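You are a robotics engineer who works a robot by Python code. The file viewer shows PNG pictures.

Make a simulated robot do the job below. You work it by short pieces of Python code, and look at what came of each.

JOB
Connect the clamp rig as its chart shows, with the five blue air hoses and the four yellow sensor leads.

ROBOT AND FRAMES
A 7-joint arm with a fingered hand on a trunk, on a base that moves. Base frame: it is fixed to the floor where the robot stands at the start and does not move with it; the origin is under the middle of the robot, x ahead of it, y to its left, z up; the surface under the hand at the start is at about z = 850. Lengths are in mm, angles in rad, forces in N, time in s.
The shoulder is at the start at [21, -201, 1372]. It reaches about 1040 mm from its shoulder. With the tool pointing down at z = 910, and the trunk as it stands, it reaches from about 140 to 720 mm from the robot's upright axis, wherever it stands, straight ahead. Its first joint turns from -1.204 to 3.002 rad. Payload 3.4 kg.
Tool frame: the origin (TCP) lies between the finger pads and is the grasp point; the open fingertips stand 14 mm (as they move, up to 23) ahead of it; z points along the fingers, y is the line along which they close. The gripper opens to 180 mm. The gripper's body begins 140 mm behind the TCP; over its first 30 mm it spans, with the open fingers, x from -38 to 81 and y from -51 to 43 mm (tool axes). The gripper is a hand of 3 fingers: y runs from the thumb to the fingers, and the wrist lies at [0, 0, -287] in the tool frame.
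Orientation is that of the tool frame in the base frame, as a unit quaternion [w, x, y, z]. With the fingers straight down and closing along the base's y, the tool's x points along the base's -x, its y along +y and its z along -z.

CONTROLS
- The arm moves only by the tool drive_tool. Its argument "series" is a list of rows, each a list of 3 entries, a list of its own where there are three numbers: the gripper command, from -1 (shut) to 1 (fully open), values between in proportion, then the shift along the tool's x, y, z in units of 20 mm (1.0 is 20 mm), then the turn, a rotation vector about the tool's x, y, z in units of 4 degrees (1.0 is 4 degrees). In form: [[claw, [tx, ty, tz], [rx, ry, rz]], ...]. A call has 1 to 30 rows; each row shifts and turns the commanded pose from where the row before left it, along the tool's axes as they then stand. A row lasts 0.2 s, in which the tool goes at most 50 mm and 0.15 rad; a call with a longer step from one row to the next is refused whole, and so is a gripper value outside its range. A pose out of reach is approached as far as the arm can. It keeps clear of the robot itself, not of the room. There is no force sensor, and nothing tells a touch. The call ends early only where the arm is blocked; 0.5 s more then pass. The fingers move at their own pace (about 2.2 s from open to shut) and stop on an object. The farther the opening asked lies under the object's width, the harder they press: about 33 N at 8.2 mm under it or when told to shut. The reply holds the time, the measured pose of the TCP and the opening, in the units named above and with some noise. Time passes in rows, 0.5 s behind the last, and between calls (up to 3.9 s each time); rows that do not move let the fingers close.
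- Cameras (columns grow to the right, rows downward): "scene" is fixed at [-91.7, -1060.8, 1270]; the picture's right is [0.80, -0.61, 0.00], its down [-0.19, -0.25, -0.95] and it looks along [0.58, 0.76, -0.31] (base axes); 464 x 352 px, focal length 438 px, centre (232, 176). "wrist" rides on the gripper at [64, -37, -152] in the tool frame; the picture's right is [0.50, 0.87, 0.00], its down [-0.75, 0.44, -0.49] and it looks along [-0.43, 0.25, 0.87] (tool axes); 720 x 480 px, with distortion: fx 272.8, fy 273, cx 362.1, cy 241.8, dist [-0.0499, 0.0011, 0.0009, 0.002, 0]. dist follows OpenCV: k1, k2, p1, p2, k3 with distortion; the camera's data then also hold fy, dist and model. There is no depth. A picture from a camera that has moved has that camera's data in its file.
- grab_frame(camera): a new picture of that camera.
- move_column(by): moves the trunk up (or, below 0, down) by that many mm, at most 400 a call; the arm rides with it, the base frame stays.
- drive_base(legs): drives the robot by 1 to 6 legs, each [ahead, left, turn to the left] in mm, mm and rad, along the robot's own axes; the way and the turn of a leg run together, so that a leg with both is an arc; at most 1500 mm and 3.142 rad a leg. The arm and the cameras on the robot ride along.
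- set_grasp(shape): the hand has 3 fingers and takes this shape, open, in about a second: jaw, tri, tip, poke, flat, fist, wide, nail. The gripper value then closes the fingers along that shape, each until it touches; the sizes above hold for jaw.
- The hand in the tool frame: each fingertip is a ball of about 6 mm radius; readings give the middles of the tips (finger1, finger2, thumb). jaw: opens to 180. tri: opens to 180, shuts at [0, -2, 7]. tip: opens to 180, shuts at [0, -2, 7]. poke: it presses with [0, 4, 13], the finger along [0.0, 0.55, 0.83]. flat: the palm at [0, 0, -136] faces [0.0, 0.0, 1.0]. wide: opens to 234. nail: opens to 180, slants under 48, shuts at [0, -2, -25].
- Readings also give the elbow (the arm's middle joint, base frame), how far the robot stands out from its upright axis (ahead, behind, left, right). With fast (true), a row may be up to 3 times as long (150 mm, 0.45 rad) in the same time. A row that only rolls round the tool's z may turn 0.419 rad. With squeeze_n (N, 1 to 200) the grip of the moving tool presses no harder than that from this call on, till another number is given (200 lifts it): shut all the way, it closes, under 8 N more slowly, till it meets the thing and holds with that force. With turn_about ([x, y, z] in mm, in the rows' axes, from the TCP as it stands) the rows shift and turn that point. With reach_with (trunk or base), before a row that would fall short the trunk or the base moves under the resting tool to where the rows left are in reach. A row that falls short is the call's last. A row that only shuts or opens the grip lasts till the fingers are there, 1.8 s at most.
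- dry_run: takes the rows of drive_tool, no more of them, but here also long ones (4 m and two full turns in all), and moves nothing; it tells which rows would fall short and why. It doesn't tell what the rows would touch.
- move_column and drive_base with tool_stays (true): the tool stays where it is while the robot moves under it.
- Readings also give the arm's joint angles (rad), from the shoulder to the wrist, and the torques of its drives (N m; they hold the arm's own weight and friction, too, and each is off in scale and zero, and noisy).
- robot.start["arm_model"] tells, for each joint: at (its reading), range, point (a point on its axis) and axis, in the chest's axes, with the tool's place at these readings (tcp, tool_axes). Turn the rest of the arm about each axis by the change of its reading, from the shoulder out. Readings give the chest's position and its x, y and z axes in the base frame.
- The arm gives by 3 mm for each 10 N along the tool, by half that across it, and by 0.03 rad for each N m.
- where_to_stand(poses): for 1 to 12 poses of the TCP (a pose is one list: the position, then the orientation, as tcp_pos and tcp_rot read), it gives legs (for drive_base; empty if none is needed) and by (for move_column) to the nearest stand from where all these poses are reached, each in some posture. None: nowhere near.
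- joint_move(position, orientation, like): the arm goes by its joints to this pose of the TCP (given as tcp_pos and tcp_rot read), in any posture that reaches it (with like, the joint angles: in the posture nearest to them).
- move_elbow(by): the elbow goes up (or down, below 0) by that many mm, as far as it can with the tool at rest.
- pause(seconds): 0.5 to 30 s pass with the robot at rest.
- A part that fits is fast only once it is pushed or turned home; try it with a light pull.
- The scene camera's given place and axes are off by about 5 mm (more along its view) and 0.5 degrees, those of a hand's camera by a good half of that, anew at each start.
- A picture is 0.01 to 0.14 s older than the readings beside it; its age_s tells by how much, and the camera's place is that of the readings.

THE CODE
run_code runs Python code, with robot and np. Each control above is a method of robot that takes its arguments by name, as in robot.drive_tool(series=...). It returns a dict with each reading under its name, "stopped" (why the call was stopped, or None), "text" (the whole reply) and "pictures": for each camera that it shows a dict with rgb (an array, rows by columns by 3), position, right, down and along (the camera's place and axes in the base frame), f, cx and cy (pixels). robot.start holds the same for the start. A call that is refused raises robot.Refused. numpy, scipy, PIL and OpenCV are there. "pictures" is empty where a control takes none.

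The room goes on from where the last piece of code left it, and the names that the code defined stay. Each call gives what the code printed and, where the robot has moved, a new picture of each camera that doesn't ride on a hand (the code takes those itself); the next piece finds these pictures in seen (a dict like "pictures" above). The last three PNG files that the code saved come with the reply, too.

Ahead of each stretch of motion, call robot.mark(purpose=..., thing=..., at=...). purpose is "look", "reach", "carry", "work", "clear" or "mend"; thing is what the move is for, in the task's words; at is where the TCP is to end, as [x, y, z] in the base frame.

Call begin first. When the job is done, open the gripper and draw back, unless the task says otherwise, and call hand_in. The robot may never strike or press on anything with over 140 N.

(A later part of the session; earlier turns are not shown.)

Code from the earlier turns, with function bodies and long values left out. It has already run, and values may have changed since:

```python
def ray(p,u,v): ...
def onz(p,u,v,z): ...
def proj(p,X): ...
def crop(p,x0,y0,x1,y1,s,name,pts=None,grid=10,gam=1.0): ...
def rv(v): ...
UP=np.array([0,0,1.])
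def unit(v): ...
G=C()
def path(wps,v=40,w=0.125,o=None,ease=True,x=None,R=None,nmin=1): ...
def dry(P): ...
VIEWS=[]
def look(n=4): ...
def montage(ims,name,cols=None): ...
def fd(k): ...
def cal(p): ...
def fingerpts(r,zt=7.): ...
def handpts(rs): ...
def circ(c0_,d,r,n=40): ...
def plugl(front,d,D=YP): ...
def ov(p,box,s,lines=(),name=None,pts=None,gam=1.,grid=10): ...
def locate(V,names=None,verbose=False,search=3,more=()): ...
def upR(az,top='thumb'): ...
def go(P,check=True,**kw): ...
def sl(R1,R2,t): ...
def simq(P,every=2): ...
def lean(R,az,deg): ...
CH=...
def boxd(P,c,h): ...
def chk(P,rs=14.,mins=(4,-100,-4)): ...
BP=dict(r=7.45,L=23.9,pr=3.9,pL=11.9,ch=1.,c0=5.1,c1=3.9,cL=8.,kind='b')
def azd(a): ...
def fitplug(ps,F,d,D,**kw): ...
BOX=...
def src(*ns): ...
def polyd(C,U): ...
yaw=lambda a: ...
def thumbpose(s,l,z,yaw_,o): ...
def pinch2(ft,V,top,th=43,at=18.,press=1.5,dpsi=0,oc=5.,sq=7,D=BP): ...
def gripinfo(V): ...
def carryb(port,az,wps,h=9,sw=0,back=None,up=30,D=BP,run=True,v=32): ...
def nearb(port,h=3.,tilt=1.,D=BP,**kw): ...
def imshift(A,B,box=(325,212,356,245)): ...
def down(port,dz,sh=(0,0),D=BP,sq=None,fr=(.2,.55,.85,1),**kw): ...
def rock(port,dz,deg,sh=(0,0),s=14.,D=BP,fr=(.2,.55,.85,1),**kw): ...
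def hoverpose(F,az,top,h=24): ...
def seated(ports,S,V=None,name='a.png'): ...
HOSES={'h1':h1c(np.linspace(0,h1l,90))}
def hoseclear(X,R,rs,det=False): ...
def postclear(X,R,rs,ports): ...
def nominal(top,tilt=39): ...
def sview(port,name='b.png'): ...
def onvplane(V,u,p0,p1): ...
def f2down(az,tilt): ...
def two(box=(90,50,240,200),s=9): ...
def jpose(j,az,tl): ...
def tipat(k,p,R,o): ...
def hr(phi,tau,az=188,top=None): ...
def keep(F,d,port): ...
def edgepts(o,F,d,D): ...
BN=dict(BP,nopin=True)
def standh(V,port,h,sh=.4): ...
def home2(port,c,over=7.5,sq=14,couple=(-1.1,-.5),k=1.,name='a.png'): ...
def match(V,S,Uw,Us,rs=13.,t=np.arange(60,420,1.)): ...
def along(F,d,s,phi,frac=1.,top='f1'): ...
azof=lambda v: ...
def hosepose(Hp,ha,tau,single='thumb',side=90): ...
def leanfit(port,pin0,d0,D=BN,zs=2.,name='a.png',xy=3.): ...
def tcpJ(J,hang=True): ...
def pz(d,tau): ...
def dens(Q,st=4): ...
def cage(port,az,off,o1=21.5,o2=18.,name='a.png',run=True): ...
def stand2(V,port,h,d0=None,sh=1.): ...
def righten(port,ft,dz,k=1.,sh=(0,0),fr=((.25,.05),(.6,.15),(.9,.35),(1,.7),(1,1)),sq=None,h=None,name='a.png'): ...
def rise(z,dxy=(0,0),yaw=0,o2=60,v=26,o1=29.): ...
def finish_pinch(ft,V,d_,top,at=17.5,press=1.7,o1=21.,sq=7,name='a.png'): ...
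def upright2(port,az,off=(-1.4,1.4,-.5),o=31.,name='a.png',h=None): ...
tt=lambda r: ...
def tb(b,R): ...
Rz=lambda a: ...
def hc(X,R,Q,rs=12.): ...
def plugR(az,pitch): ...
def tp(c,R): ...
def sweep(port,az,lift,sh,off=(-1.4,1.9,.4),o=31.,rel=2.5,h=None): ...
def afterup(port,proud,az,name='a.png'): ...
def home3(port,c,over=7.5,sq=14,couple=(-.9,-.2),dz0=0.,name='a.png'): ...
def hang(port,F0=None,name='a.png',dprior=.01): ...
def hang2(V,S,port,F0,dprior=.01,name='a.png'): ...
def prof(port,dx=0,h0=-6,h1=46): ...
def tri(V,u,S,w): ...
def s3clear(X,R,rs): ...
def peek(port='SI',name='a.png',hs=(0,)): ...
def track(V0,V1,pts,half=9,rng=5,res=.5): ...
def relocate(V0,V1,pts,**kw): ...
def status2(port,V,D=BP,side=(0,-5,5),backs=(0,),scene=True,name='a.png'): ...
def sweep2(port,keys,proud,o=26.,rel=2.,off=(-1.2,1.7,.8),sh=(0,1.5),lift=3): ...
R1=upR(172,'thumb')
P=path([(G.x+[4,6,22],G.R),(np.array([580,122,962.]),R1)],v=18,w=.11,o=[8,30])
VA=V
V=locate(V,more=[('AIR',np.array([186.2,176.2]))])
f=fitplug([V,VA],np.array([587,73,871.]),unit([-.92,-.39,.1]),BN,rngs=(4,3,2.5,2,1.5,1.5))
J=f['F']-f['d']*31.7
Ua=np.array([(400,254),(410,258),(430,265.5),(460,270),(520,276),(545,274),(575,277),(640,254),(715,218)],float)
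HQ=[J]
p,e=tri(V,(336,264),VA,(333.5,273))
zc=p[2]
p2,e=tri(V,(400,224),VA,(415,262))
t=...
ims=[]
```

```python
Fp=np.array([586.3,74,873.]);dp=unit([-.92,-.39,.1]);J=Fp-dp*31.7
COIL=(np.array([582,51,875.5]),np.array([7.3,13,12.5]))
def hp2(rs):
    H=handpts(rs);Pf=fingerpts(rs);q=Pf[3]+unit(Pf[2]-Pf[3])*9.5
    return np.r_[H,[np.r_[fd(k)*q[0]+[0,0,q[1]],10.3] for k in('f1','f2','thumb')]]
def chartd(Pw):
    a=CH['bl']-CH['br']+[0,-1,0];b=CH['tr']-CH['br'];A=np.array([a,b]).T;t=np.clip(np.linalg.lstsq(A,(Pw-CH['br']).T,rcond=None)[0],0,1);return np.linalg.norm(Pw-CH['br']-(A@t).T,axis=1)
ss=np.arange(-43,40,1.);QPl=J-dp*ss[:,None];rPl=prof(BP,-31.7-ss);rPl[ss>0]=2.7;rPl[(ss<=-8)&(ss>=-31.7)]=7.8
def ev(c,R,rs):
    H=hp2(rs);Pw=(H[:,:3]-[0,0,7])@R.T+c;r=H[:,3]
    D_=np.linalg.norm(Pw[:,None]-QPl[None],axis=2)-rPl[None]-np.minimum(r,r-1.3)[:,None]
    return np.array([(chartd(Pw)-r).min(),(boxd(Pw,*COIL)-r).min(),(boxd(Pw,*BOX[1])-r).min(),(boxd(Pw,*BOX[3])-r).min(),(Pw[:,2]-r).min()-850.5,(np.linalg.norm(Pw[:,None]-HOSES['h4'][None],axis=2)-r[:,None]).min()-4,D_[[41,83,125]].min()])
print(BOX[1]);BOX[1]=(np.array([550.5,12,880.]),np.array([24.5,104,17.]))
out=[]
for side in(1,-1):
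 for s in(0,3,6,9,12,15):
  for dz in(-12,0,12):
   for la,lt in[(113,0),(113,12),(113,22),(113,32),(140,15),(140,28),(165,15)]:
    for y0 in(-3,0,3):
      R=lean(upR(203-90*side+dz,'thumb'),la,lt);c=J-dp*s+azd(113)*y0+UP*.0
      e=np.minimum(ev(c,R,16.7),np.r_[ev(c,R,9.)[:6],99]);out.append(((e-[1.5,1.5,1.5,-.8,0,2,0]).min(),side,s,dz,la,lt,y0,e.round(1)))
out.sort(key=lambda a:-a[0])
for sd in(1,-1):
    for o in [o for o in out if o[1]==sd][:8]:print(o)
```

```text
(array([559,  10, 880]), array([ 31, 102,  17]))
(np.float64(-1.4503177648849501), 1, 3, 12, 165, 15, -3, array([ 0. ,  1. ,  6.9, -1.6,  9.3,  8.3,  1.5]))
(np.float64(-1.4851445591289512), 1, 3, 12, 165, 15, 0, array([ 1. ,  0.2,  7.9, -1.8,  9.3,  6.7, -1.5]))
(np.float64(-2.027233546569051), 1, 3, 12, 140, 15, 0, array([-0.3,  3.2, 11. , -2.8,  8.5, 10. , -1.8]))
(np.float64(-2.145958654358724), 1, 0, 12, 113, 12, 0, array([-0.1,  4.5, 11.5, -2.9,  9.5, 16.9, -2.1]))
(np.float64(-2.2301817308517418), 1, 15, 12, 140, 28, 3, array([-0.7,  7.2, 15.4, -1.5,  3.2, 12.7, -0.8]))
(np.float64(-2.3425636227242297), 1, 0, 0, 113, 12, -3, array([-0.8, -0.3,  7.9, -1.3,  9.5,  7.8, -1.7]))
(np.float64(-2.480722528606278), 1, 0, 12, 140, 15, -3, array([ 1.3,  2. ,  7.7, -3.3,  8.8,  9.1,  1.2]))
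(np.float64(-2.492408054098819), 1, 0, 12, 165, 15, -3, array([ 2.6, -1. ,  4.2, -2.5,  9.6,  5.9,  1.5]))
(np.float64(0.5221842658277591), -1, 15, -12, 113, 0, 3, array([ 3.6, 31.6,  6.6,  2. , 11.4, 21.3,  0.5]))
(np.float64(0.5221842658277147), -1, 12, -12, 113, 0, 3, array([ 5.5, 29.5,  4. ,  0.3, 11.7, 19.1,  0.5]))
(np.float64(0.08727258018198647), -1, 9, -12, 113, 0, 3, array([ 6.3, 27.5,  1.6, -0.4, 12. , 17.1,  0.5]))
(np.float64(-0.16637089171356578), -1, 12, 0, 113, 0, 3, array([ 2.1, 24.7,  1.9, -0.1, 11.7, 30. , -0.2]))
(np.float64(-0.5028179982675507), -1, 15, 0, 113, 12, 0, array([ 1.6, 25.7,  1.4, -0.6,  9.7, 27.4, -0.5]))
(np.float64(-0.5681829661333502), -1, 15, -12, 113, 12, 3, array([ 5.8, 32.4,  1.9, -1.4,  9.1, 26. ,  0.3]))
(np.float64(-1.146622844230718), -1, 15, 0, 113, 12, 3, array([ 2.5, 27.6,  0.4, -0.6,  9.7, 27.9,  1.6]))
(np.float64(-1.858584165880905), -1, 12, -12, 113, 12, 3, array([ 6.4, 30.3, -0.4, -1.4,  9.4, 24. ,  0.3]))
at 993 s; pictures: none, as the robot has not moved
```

```python
off=np.array([-2.,2.,3.5]);Rt=rv(np.radians([-.3,.4,0]))@upR(289,'thumb');cg=J-dp*13+azd(113)*2.5
R0=G.R.copy()
P=path([(tp([600,122,938],sl(R0,Rt,.6)),sl(R0,Rt,.6)),(tp(cg+[-5,4,32],Rt),Rt),(tp(cg+[-1,0,17],Rt),Rt)],v=16,w=.14,o=[26,22,22])
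for X,R_,o in P:print(ev(X+off+R_@[0,0,7],R_,5.7+o/2).round(1),{k:min(v) for k,v in hoseclear(X+off,R_,17).items() if k in('h1','h2','h3')})
print(ev(cg,Rt,16.7).round(1),ev(cg,Rt,9).round(1));print(dry(P)[:25]);simq(P,5)
```

```text
[ 85.   75.   55.7  89.  101.5  47.   78. ] {'h1': 121, 'h2': 132, 'h3': 81}
[ 80.5  75.4  54.7  88.3 100.8  51.6  77.6] {'h1': 126, 'h2': 133, 'h3': 87}
[75.9 75.6 53.1 86.9 99.4 53.4 76.8] {'h1': 131, 'h2': 133, 'h3': 93}
[71.3 75.5 51.1 85.  97.5 46.9 75.5] {'h1': 137, 'h2': 134, 'h3': 95}
[65.4 75.5 48.8 82.6 95.1 40.1 73.8] {'h1': 132, 'h2': 132, 'h3': 87}
[59.9 71.6 46.  79.9 92.4 33.7 71.9] {'h1': 126, 'h2': 130, 'h3': 80}
[55.6 67.3 43.3 77.  89.3 28.5 69.1] {'h1': 121, 'h2': 129, 'h3': 74}
[52.5 63.1 40.9 73.7 86.1 25.5 65. ] {'h1': 116, 'h2': 131, 'h3': 69}
[50.7 59.  39.1 70.3 82.7 25.5 60.8] {'h1': 112, 'h2': 134, 'h3': 66}
[50.1 54.9 38.  66.8 79.1 28.7 56.5] {'h1': 109, 'h2': 131, 'h3': 65}
[48.  50.1 36.4 62.5 74.8 33.9 51.2] {'h1': 105, 'h2': 120, 'h3': 63}
[43.8 45.  31.4 57.4 69.7 40.1 44.9] {'h1': 102, 'h2': 109, 'h3': 63}
[38.7 40.3 25.9 51.3 63.6 47.1 38.1] {'h1': 101, 'h2': 99, 'h3': 65}
[33.1 36.9 21.2 44.1 56.3 45.9 31.2] {'h1': 101, 'h2': 92, 'h3': 53}
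[27.2 35.4 17.9 35.7 47.9 43.2 25. ] {'h1': 103, 'h2': 90, 'h3': 45}
[17.6 29.5 16.1 24.3 36.6 40.3 15. ] {'h1': 98, 'h2': 85, 'h3': 39}
[11.9 26.6 12.  16.5 28.5 36.8  7.4] {'h1': 91, 'h2': 85, 'h3': 36}
[ 2.4 26.7  3.7  0.6 11.5 28.   1. ] [ 4.2 28.9  9.6  3.1 11.6 28.  -1.3]
every row is in reach
fin
0 [ 1.2   0.84 -1.5   1.45  1.35 -1.34  0.71] 0.0 0.0 [ 246.   -5. 1336.] [ 581.  122. 1249.]
5 [ 1.22  0.8  -1.54  1.38  1.37 -1.31 -0.  ] 0.0 0.0 [ 257.    6. 1337.] [ 593.  121. 1240.]
10 [ 1.23  0.74 -1.57  1.27  1.4  -1.28 -0.74] 0.0 0.0 [ 270.   23. 1333.] [ 609.  117. 1223.]
15 [ 1.2   0.65 -1.59  1.03  1.43 -1.21 -1.49] 0.0 0.0 [ 285.   53. 1315.] [ 627.   95. 1184.]
16 [ 1.18  0.63 -1.59  0.99  1.44 -1.2  -1.51] 0.0 0.0 [ 288.   59. 1310.] [ 629.   93. 1176.]
at 993 s; pictures: scene
```

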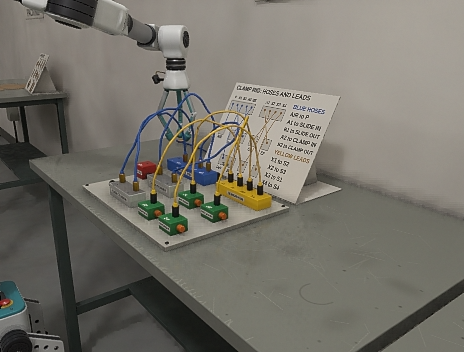

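```python
V,S=two()
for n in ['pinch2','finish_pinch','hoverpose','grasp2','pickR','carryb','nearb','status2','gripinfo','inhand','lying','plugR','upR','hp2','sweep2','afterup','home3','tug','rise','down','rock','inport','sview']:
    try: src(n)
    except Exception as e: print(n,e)
print(cg,Rt,off,Fp,dp,J)
```

```text
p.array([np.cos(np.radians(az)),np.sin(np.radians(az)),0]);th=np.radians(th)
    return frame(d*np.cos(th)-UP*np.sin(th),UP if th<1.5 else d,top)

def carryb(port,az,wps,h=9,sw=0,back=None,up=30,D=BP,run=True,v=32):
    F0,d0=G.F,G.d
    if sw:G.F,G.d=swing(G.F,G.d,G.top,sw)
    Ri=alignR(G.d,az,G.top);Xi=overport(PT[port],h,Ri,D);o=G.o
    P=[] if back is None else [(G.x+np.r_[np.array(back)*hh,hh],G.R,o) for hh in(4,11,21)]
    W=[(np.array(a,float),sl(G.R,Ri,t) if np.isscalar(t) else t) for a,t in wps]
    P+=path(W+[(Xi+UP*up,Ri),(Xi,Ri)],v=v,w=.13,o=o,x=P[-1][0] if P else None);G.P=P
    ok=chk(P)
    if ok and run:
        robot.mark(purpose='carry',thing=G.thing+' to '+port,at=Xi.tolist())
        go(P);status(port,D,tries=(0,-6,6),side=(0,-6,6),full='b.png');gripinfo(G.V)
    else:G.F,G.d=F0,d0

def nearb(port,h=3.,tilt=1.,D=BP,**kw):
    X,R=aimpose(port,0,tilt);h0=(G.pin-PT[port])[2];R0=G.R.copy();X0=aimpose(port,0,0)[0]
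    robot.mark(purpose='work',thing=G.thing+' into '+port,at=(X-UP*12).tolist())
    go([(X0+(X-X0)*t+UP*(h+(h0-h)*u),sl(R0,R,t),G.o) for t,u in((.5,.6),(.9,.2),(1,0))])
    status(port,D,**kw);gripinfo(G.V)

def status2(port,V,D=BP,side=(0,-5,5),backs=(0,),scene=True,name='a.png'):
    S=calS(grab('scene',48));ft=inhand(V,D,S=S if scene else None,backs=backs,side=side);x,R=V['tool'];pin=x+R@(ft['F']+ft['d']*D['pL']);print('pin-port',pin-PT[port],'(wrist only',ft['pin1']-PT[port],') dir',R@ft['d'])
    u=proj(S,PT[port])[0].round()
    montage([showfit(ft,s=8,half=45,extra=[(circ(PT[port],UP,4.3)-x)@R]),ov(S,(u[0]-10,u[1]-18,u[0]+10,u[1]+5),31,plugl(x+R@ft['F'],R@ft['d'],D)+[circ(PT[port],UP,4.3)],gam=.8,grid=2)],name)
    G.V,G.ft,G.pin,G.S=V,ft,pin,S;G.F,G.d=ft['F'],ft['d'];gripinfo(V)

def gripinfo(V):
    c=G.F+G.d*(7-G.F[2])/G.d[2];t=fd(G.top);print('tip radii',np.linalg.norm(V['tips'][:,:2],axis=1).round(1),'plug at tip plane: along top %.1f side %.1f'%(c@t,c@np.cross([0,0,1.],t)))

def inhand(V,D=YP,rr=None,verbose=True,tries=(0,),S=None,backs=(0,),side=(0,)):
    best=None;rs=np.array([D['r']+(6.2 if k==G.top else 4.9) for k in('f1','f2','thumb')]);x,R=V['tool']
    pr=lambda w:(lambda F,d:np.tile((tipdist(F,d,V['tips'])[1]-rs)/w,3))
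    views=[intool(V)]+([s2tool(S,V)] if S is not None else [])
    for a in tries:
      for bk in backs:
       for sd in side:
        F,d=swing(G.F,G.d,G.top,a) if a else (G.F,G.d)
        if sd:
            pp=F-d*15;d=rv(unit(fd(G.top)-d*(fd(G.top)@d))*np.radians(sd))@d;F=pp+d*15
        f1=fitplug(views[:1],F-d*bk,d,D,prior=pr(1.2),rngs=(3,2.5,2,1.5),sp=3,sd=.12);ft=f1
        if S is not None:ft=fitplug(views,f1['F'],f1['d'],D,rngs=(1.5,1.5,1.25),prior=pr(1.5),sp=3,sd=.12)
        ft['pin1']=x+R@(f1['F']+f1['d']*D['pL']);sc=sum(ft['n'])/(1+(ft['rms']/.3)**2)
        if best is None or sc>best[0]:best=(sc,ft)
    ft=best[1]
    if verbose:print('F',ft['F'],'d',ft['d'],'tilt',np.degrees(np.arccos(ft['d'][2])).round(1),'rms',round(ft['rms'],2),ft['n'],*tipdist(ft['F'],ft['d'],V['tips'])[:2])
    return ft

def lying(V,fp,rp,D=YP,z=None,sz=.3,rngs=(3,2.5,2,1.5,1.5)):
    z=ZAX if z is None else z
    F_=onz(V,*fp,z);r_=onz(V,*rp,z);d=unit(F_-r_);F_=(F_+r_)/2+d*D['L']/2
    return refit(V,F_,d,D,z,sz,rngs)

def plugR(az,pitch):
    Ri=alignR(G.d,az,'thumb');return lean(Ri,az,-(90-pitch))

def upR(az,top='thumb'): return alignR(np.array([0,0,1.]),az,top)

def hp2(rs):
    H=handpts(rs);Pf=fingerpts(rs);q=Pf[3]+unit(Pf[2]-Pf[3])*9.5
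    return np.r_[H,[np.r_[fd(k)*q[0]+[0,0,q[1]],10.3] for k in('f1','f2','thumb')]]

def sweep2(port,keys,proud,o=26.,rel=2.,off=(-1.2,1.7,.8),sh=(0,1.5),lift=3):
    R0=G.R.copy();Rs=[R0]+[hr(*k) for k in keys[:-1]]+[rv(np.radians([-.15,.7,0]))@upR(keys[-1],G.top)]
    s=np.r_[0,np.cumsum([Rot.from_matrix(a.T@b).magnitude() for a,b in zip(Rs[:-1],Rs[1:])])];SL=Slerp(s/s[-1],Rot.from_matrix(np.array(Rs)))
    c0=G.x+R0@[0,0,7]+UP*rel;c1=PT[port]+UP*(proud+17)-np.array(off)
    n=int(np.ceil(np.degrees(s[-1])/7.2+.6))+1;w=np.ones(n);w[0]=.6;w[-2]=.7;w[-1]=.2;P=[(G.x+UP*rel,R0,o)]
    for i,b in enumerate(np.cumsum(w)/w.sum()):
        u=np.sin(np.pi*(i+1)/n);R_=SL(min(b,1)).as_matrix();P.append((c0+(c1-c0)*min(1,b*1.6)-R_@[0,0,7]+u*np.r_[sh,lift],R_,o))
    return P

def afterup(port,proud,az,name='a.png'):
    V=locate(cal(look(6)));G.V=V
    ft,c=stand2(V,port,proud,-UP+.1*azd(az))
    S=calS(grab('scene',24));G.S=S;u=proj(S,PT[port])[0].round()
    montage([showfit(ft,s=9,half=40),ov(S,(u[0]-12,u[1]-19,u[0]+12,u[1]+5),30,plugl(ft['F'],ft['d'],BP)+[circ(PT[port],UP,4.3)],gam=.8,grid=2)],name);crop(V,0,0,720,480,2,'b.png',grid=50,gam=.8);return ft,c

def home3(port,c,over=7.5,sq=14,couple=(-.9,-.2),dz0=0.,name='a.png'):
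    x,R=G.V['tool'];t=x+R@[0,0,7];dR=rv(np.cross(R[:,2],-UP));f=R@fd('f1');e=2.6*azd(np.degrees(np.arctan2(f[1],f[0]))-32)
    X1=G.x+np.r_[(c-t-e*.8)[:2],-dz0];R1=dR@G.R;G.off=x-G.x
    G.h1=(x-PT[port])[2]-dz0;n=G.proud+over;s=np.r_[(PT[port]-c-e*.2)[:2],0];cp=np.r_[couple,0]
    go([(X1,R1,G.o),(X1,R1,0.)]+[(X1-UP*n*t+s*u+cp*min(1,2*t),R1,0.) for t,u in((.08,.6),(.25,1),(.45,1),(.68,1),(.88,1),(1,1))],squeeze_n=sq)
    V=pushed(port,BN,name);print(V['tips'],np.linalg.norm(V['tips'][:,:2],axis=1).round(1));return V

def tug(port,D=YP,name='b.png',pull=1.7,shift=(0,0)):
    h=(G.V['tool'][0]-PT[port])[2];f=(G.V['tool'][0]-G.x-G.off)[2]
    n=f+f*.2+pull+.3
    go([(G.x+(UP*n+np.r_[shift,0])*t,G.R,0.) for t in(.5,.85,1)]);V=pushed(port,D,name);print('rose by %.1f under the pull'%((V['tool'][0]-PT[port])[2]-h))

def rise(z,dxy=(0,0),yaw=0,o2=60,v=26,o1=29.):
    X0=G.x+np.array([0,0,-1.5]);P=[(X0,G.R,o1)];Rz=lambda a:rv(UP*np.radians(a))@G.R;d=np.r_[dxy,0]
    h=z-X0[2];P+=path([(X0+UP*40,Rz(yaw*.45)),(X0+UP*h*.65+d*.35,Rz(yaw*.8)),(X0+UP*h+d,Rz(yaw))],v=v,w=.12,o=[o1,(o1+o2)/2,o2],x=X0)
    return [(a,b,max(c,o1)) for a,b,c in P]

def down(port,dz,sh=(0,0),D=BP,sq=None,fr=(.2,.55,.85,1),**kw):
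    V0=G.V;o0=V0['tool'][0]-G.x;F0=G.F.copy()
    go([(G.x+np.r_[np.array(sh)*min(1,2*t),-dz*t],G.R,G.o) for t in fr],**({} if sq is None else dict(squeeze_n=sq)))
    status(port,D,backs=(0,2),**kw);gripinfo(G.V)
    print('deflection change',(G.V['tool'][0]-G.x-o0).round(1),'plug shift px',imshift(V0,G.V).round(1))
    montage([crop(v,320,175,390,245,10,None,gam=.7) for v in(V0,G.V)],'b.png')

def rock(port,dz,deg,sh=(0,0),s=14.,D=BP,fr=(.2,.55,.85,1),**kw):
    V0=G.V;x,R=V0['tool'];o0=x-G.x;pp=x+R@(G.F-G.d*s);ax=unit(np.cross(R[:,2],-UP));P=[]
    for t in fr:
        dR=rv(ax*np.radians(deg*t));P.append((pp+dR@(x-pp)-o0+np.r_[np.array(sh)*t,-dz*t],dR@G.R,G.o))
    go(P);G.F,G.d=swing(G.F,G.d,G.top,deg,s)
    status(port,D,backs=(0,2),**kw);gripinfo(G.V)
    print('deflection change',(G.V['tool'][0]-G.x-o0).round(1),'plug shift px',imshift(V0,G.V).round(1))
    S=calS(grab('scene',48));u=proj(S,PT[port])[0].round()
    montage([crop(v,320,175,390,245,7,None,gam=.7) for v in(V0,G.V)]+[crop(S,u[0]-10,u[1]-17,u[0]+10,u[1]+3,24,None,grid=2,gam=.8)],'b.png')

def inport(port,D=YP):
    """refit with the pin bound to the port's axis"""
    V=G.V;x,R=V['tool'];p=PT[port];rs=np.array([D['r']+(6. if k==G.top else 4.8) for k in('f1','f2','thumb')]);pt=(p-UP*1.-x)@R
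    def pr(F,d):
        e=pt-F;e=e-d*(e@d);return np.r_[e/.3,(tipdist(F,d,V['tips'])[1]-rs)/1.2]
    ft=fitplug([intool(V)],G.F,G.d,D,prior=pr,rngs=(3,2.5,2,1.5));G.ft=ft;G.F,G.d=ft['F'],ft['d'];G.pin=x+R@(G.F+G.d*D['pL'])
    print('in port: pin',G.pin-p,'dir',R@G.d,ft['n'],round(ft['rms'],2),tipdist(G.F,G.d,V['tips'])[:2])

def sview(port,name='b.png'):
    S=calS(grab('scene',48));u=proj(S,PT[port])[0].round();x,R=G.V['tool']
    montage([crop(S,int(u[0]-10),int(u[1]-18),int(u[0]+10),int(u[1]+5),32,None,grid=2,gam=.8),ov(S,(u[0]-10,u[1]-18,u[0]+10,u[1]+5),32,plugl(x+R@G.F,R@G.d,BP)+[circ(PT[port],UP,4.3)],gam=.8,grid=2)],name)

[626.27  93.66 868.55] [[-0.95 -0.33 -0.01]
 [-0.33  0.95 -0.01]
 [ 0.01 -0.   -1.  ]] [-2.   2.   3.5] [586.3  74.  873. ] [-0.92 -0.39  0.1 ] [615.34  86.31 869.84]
at 993 s; pictures: a.png, b.png
```

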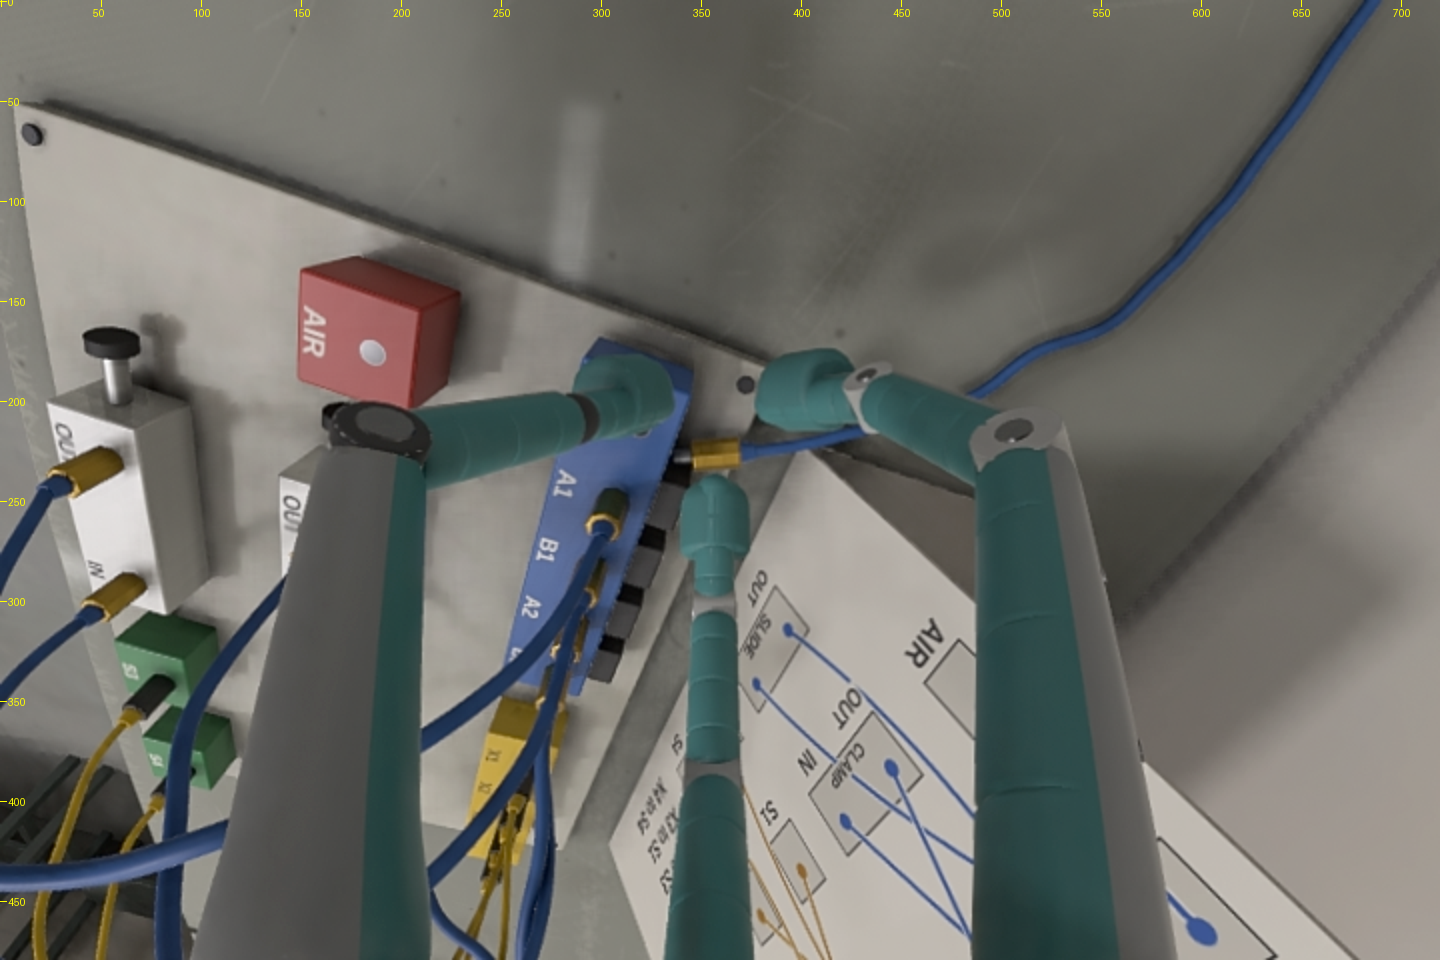

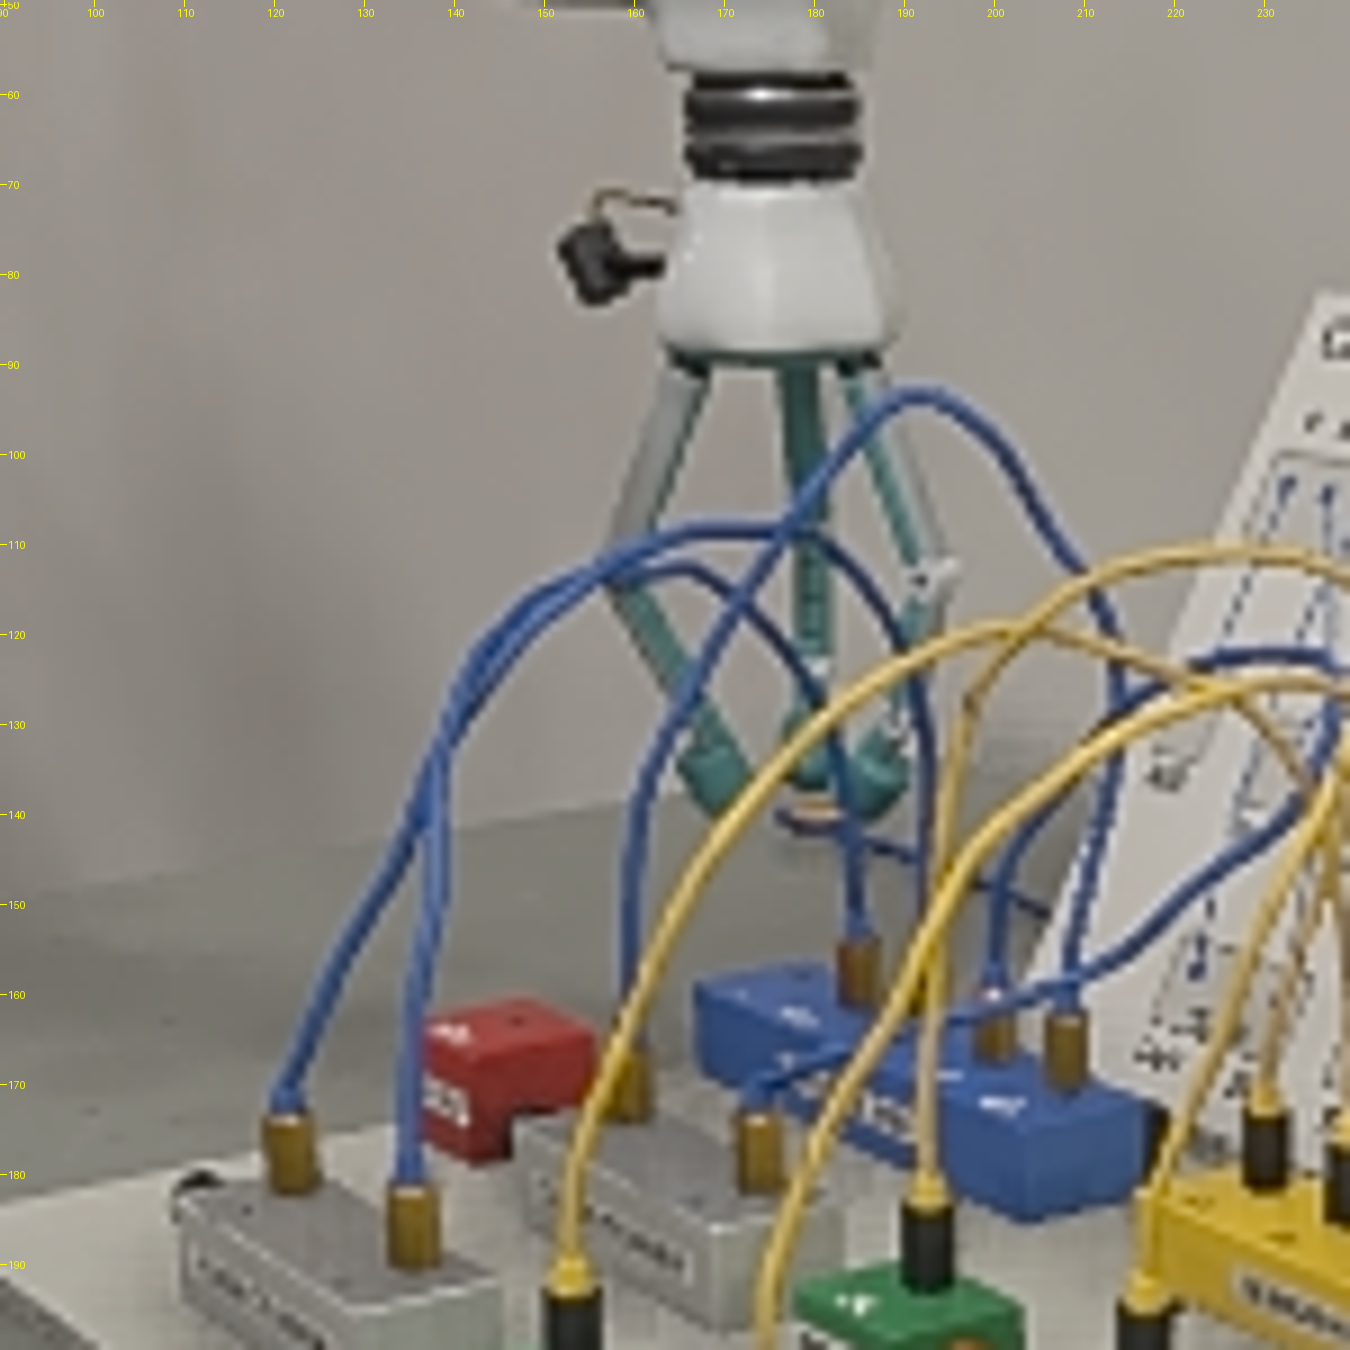

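```python
print(np.array([ev(x+off+R@[0,0,7],R,15.) for x,R,o in P]).min(0).round(1))
robot.mark(purpose='mend',thing='fifth blue hose, fallen behind the valve block',at=tp(cg,Rt).tolist())
go(P)
V=locate(cal(look(8)));G.V=V
x,R=V['tool'];print(x-G.x,V['tips'],np.linalg.norm(V['tips'][:,:2],axis=1))
im=ov(V,(280,130,460,300),7,plugl(Fp,unit(dp),BP)+[circ(cg,UP,2)],name='a.png',gam=.7)
crop(V,0,0,720,480,2,'b.png',grid=50,gam=.8)
```

```text
[12.3 26.9 13.  16.7 28.5 27.8  7.3]
t 996.8 stop None tcp [626.6  92.6 890.5] err [-0.72  0.9   1.45] rot err [ 0.58 -0.7  -0.47] open 22.7
  tips [[14.9, 8.8, 6.9], [-15.5, 8.5, 7.2], [-0.6, -18.3, 7.0]] q [1.185, 0.667, -1.576, 1.063, 1.415, -1.204, -1.463]
locate ['P'] rms px 0.03 tool-cmd [-1.39  2.07  3.36] [ 0.68 -0.75 -0.48]
[-1.39  2.07  3.36] [[ 14.9   8.8   6.9]
 [-15.5   8.5   7.2]
 [ -0.6 -18.3   7. ]] [17.3  17.68 18.31]
at 997 s; pictures: scene, a.png, b.png
```

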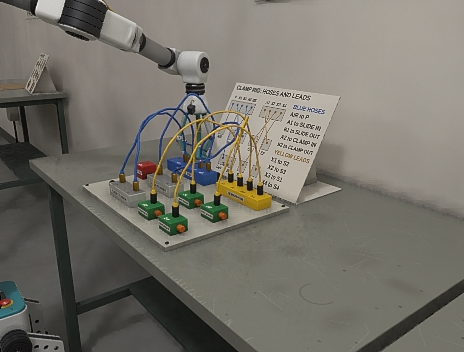

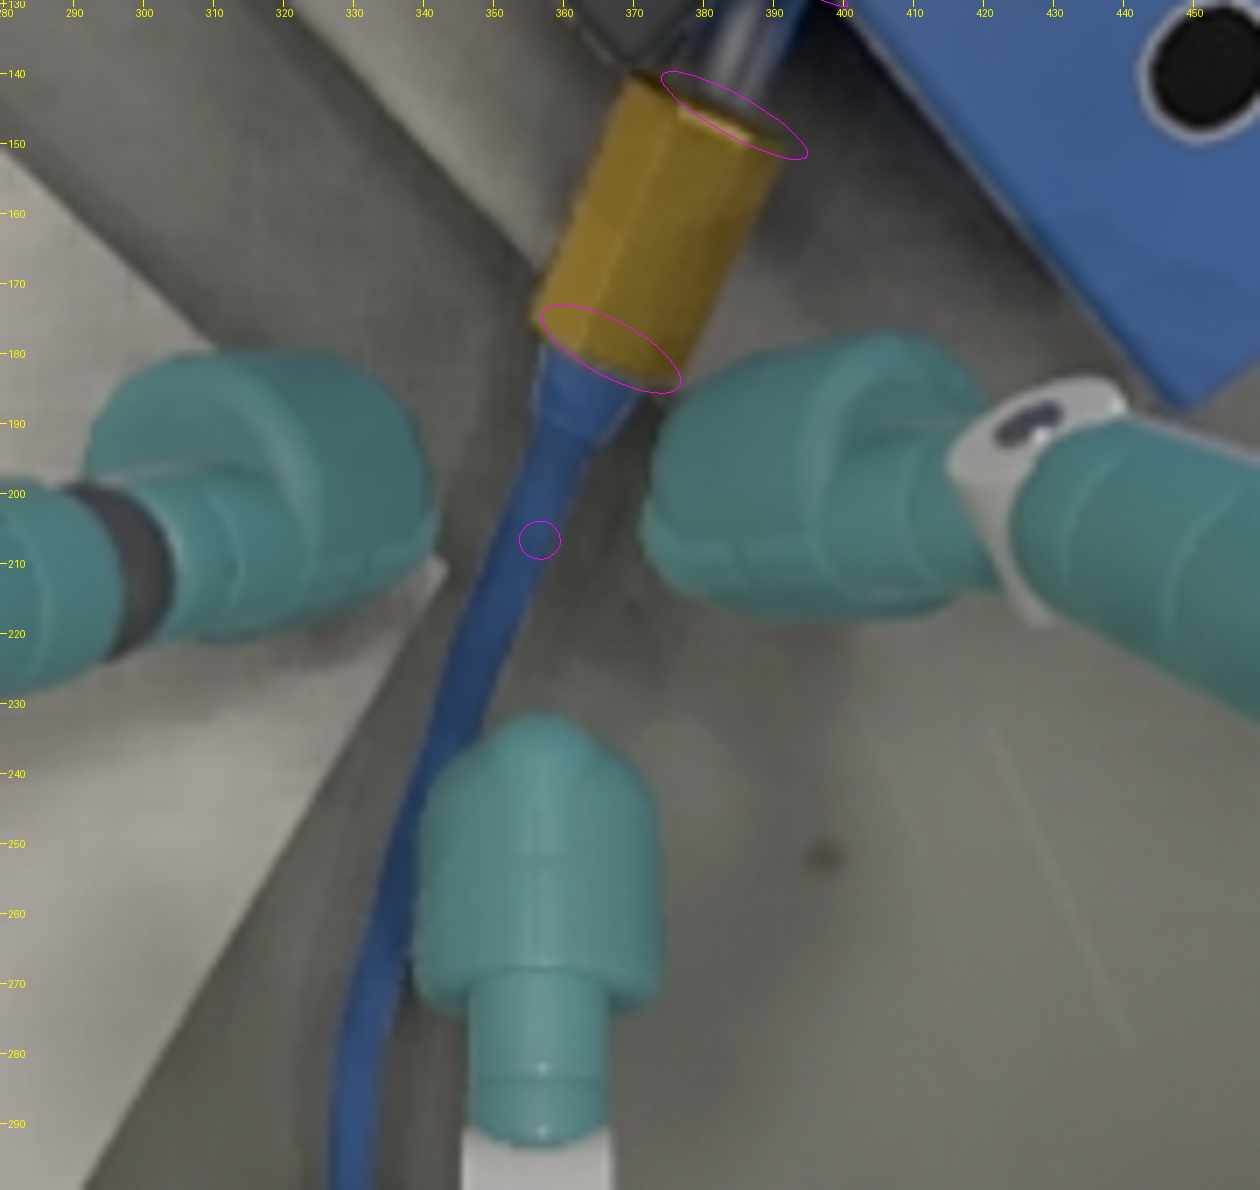

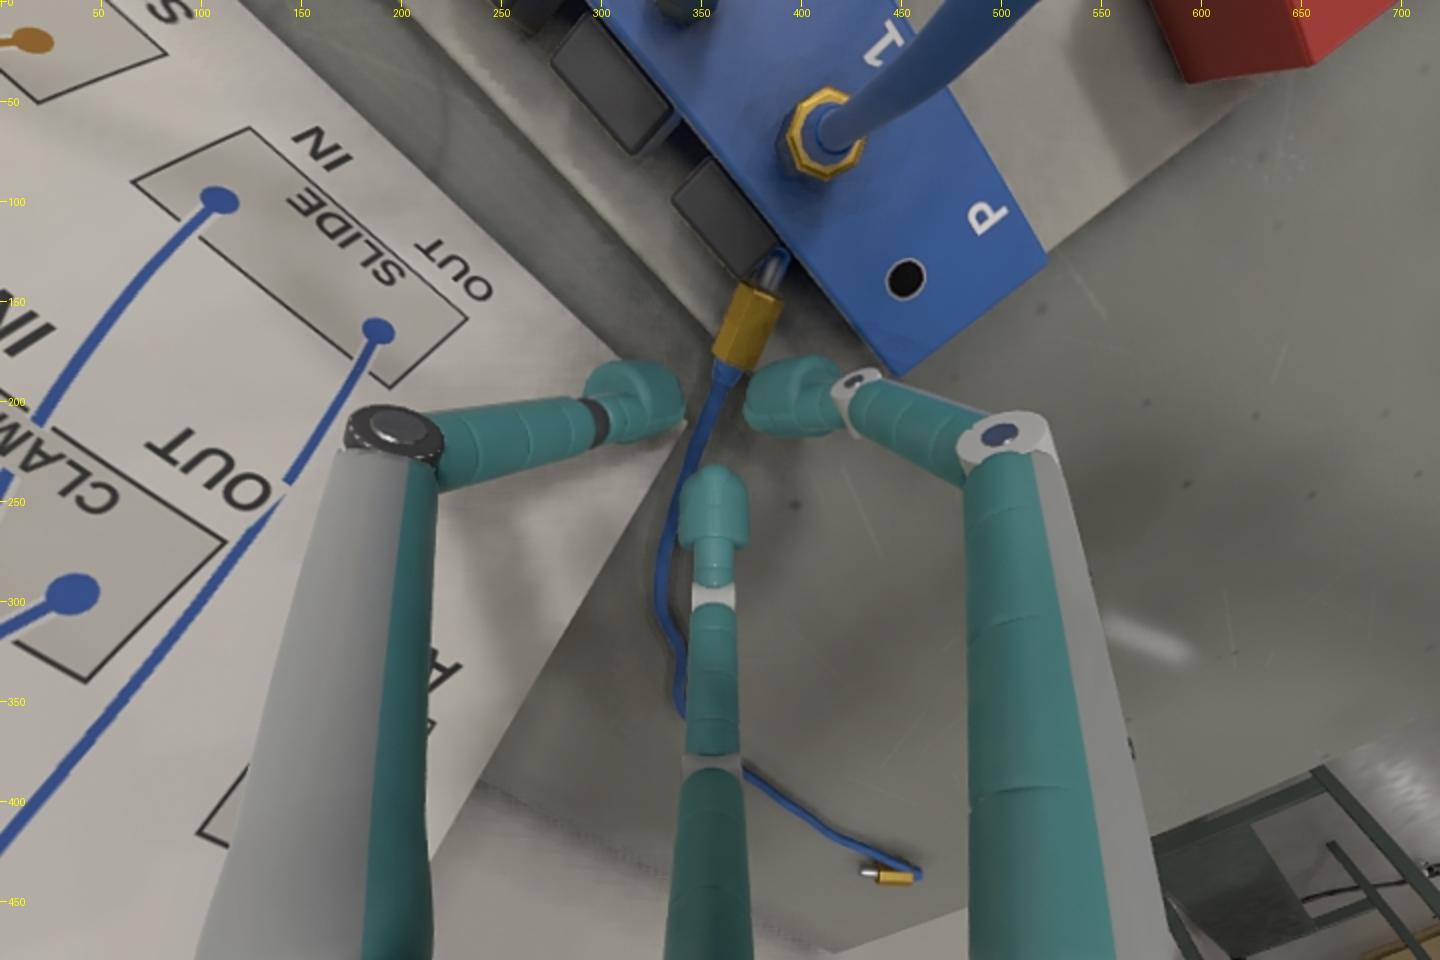

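```python
Vh=V
Vprev=locate(cal(VIEWS[-2]))
ft=fitplug([Vh,Vprev],Fp,unit(dp),BP,rngs=(4,3,2.5,2,1.5,1.5));print(ft['F'],ft['d'],ft['n'],ft['rms'])
Jn=ft['F']-ft['d']*31.7;print(Jn)
x,R=Vh['tool']
tips=np.array([x+R@t for t in Vh['tips']]);print(tips)
montage([ov(Vh,(310,120,420,250),6,plugl(ft['F'],ft['d'],BP)+[np.array([Jn,Jn-ft['d']*40])],gam=.7),ov(Vprev,(330,190,450,250),6,plugl(ft['F'],ft['d'],BP)+[np.array([Jn,Jn-ft['d']*40])],gam=.7)],'a.png')
print('chart corner',onz(Vh,343,211,851),CH)
```

```text
locate [] rms px 0.00 tool-cmd [-1.88 -0.68  4.13] [ 0.26 -0.28  0.11]
[585.95  72.18 874.52] [-0.92 -0.38  0.05] [71, 81] 0.5635316981532391
[615.23  84.22 872.84]
[[609.06  97.43 885.43]
 [637.98 106.8  885.37]
 [632.36  76.66 885.34]]
chart corner [641.48  94.8  851.  ] {'br': array([ 650.5, -331. ,  858.7]), 'tr': array([ 802., -323., 1116.]), 'foot': array([ 837.81, -327.71,  856.16]), 'bl': array([638. ,  92. , 858.5])}
at 997 s; pictures: a.png
```

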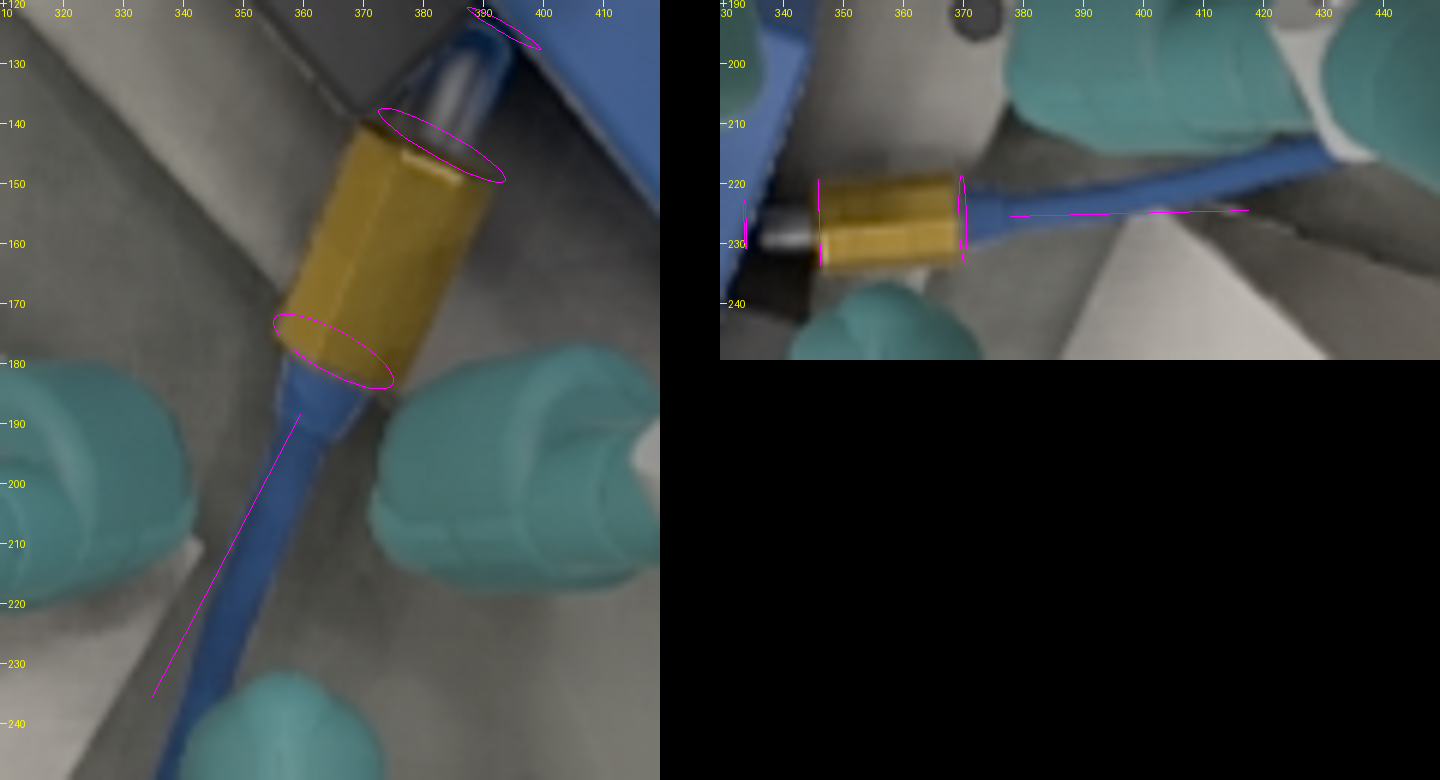

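```python
from scipy.interpolate import interp1d
a=np.array([(361.3,193),(356.3,205),(352.3,214),(345.7,230),(340,245)])
b=np.array([(372,226),(378,225.3),(390,223.8),(400,222),(410,220),(420,217.5),(430,215)])
fb=interp1d(b[:,0],b[:,1],fill_value='extrapolate')
for u in a:
    zs=np.arange(850,885,.1);Q=np.array([onz(Vh,*u,z) for z in zs]);uu=proj(Vprev,Q);e=uu[:,1]-fb(uu[:,0]);i=np.argmin(abs(e));print(u,Q[i],uu[i],'sens px/mm',(e[i+5]-e[i-5]) if 5<i<len(e)-6 else None, [onz(Vh,*u,z).round(1) for z in(866,869)])
print('boot end',tri([Vh,Vprev],[(361.8,191.5),(377.5,225.4)]) if True else '')
```

```text
[361.3 193. ] [615.72  86.46 875.5 ] [379.52 225.11] sens px/mm 0.5649971187571339 [array([618. ,  89.1, 866. ]), array([617.3,  88.2, 869. ])]
[356.3 205. ] [623.83  90.71 874.8 ] [388.75 223.97] sens px/mm 0.561778369264033 [array([626.3,  93.3, 866. ]), array([625.5,  92.4, 869. ])]
[352.3 214. ] [630.64  94.25 873.3 ] [396.36 222.66] sens px/mm 0.5383156849113391 [array([633. ,  96.6, 866. ]), array([632. ,  95.6, 869. ])]
[345.7 230. ] [643.47 101.29 870.3 ] [410.68 219.82] sens px/mm 0.5012004512639407 [array([645.2, 102.8, 866. ]), array([644. , 101.8, 869. ])]
[340. 245.] [656.9  109.17 866.3 ] [425.45 216.13] sens px/mm 0.4845203013014725 [array([657. , 109.3, 866. ]), array([655.7, 108.1, 869. ])]
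Traceback (most recent call last):
  File "code628", line 7, in <module>
    print('boot end',tri([Vh,Vprev],[(361.8,191.5),(377.5,225.4)]) if True else '')
                     ~~~^^^^^^^^^^^^^^^^^^^^^^^^^^^^^^^^^^^^^^^^^^
TypeError: tri() missing 2 required positional arguments: 'S' and 'w'
at 997 s; pictures: none, as the robot has not moved
```

```python
off=Vh['tool'][0]-G.x
cg=np.array([626.0,95.0,868.8]);Rn=G.R.copy()
Rm=Vh['tool'][1]
print(ev(cg,Rm,17.7).round(1),ev(cg,Rm,13).round(1))
Xg=cg-Rm@[0,0,7]-off;print(Xg-G.x)
robot.mark(purpose='mend',thing='fifth blue hose, pinch behind the fallen plug',at=Xg.tolist())
X0=G.x.copy()
go([(X0+(Xg-X0)*[1,1,.35],Rn,22.),(X0+(Xg-X0)*[1,1,.8],Rn,22.),(Xg,Rn,22.),(Xg,Rn,22.),(Xg,Rn,0.)],squeeze_n=10)
V=locate(cal(look(8)));G.V=V;print(V['tips'],np.linalg.norm(V['tips'][:,:2],axis=1))
crop(V,280,130,460,300,7,'a.png',gam=.7)
```

```text
[ 2.7 27.7  2.4  0.  11.8 25.   2.6] [ 3.7 28.7  5.9  2.3 11.8 25.   1.3]
[  0.02   1.18 -16.61]
t 999.0 stop None tcp [627.8  95.2 874.1] err [0.46 2.32 1.66] rot err [ 0.58 -0.7  -0.47] open 0.0
  tips [[5.9, 4.4, 9.3], [-9.3, 6.3, 10.1], [0.5, -9.6, 8.8]] q [1.169, 0.628, -1.599, 0.998, 1.429, -1.168, -1.487]
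locate ['P'] rms px 0.02 tool-cmd [0.35 3.22 2.64] [ 0.59 -0.8  -0.33]
[[ 5.9  4.4  9.3]
 [-9.3  6.3 10.1]
 [ 0.5 -9.6  8.8]] [ 7.36 11.23  9.61]
at 999 s; pictures: scene, a.png
```

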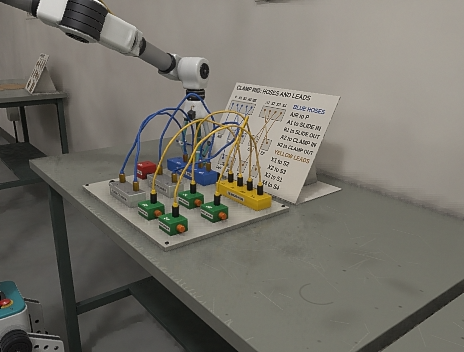

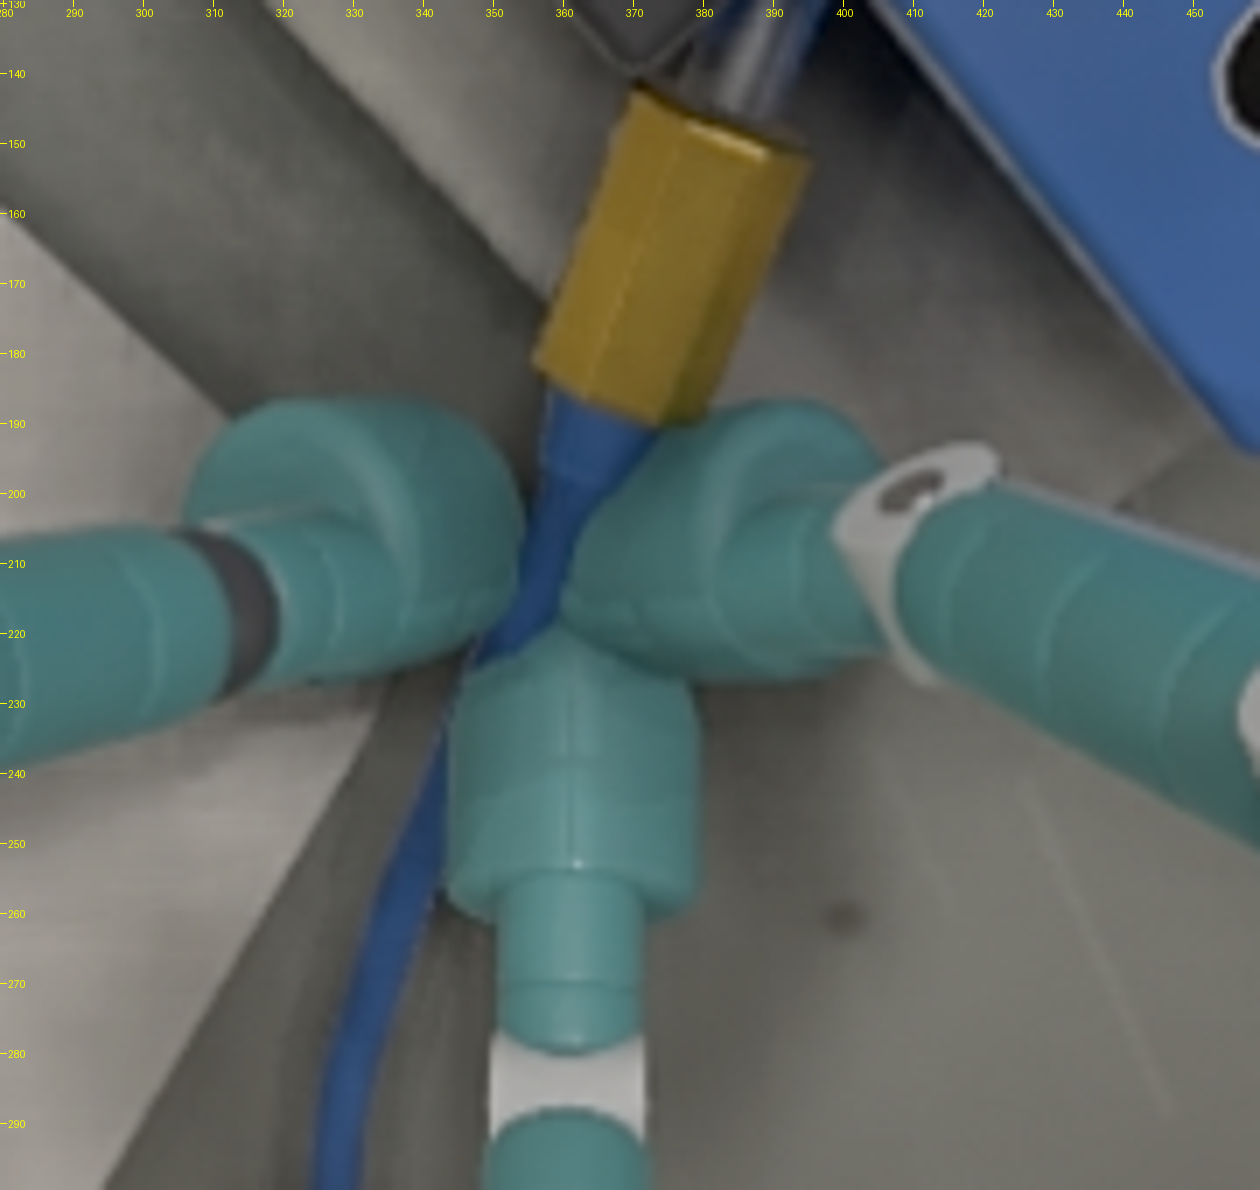

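```python
X0=G.x.copy()
robot.mark(purpose='mend',thing='fifth blue hose, lift the fallen plug out',at=(X0+[0,14,52]).tolist())
go([(X0+np.array(a),G.R,0.) for a in((0.5,.5,3),(1.5,2,10),(2,4,21),(2,8,35),(1,12,47),(0,14,52))],squeeze_n=10)
V,S=two(s=6);print(V['tips'])
crop(V,280,110,460,300,7,'a.png',gam=.7)
```

```text
t 1001.1 stop None tcp [626.2 105.9 926.1] err [-1.14 -0.98  1.66] rot err [ 0.3  -0.4  -0.11] open 0.0
  tips [[5.2, 5.2, 7.8], [-0.8, 5.8, 6.0], [-0.9, -8.9, 8.4]] q [1.229, 0.695, -1.578, 1.157, 1.41, -1.258, -1.403]
[[ 5.2  5.2  7.8]
 [-0.8  5.8  6. ]
 [-0.9 -8.9  8.4]]
at 1006 s; pictures: scene, b.png, a.png
```

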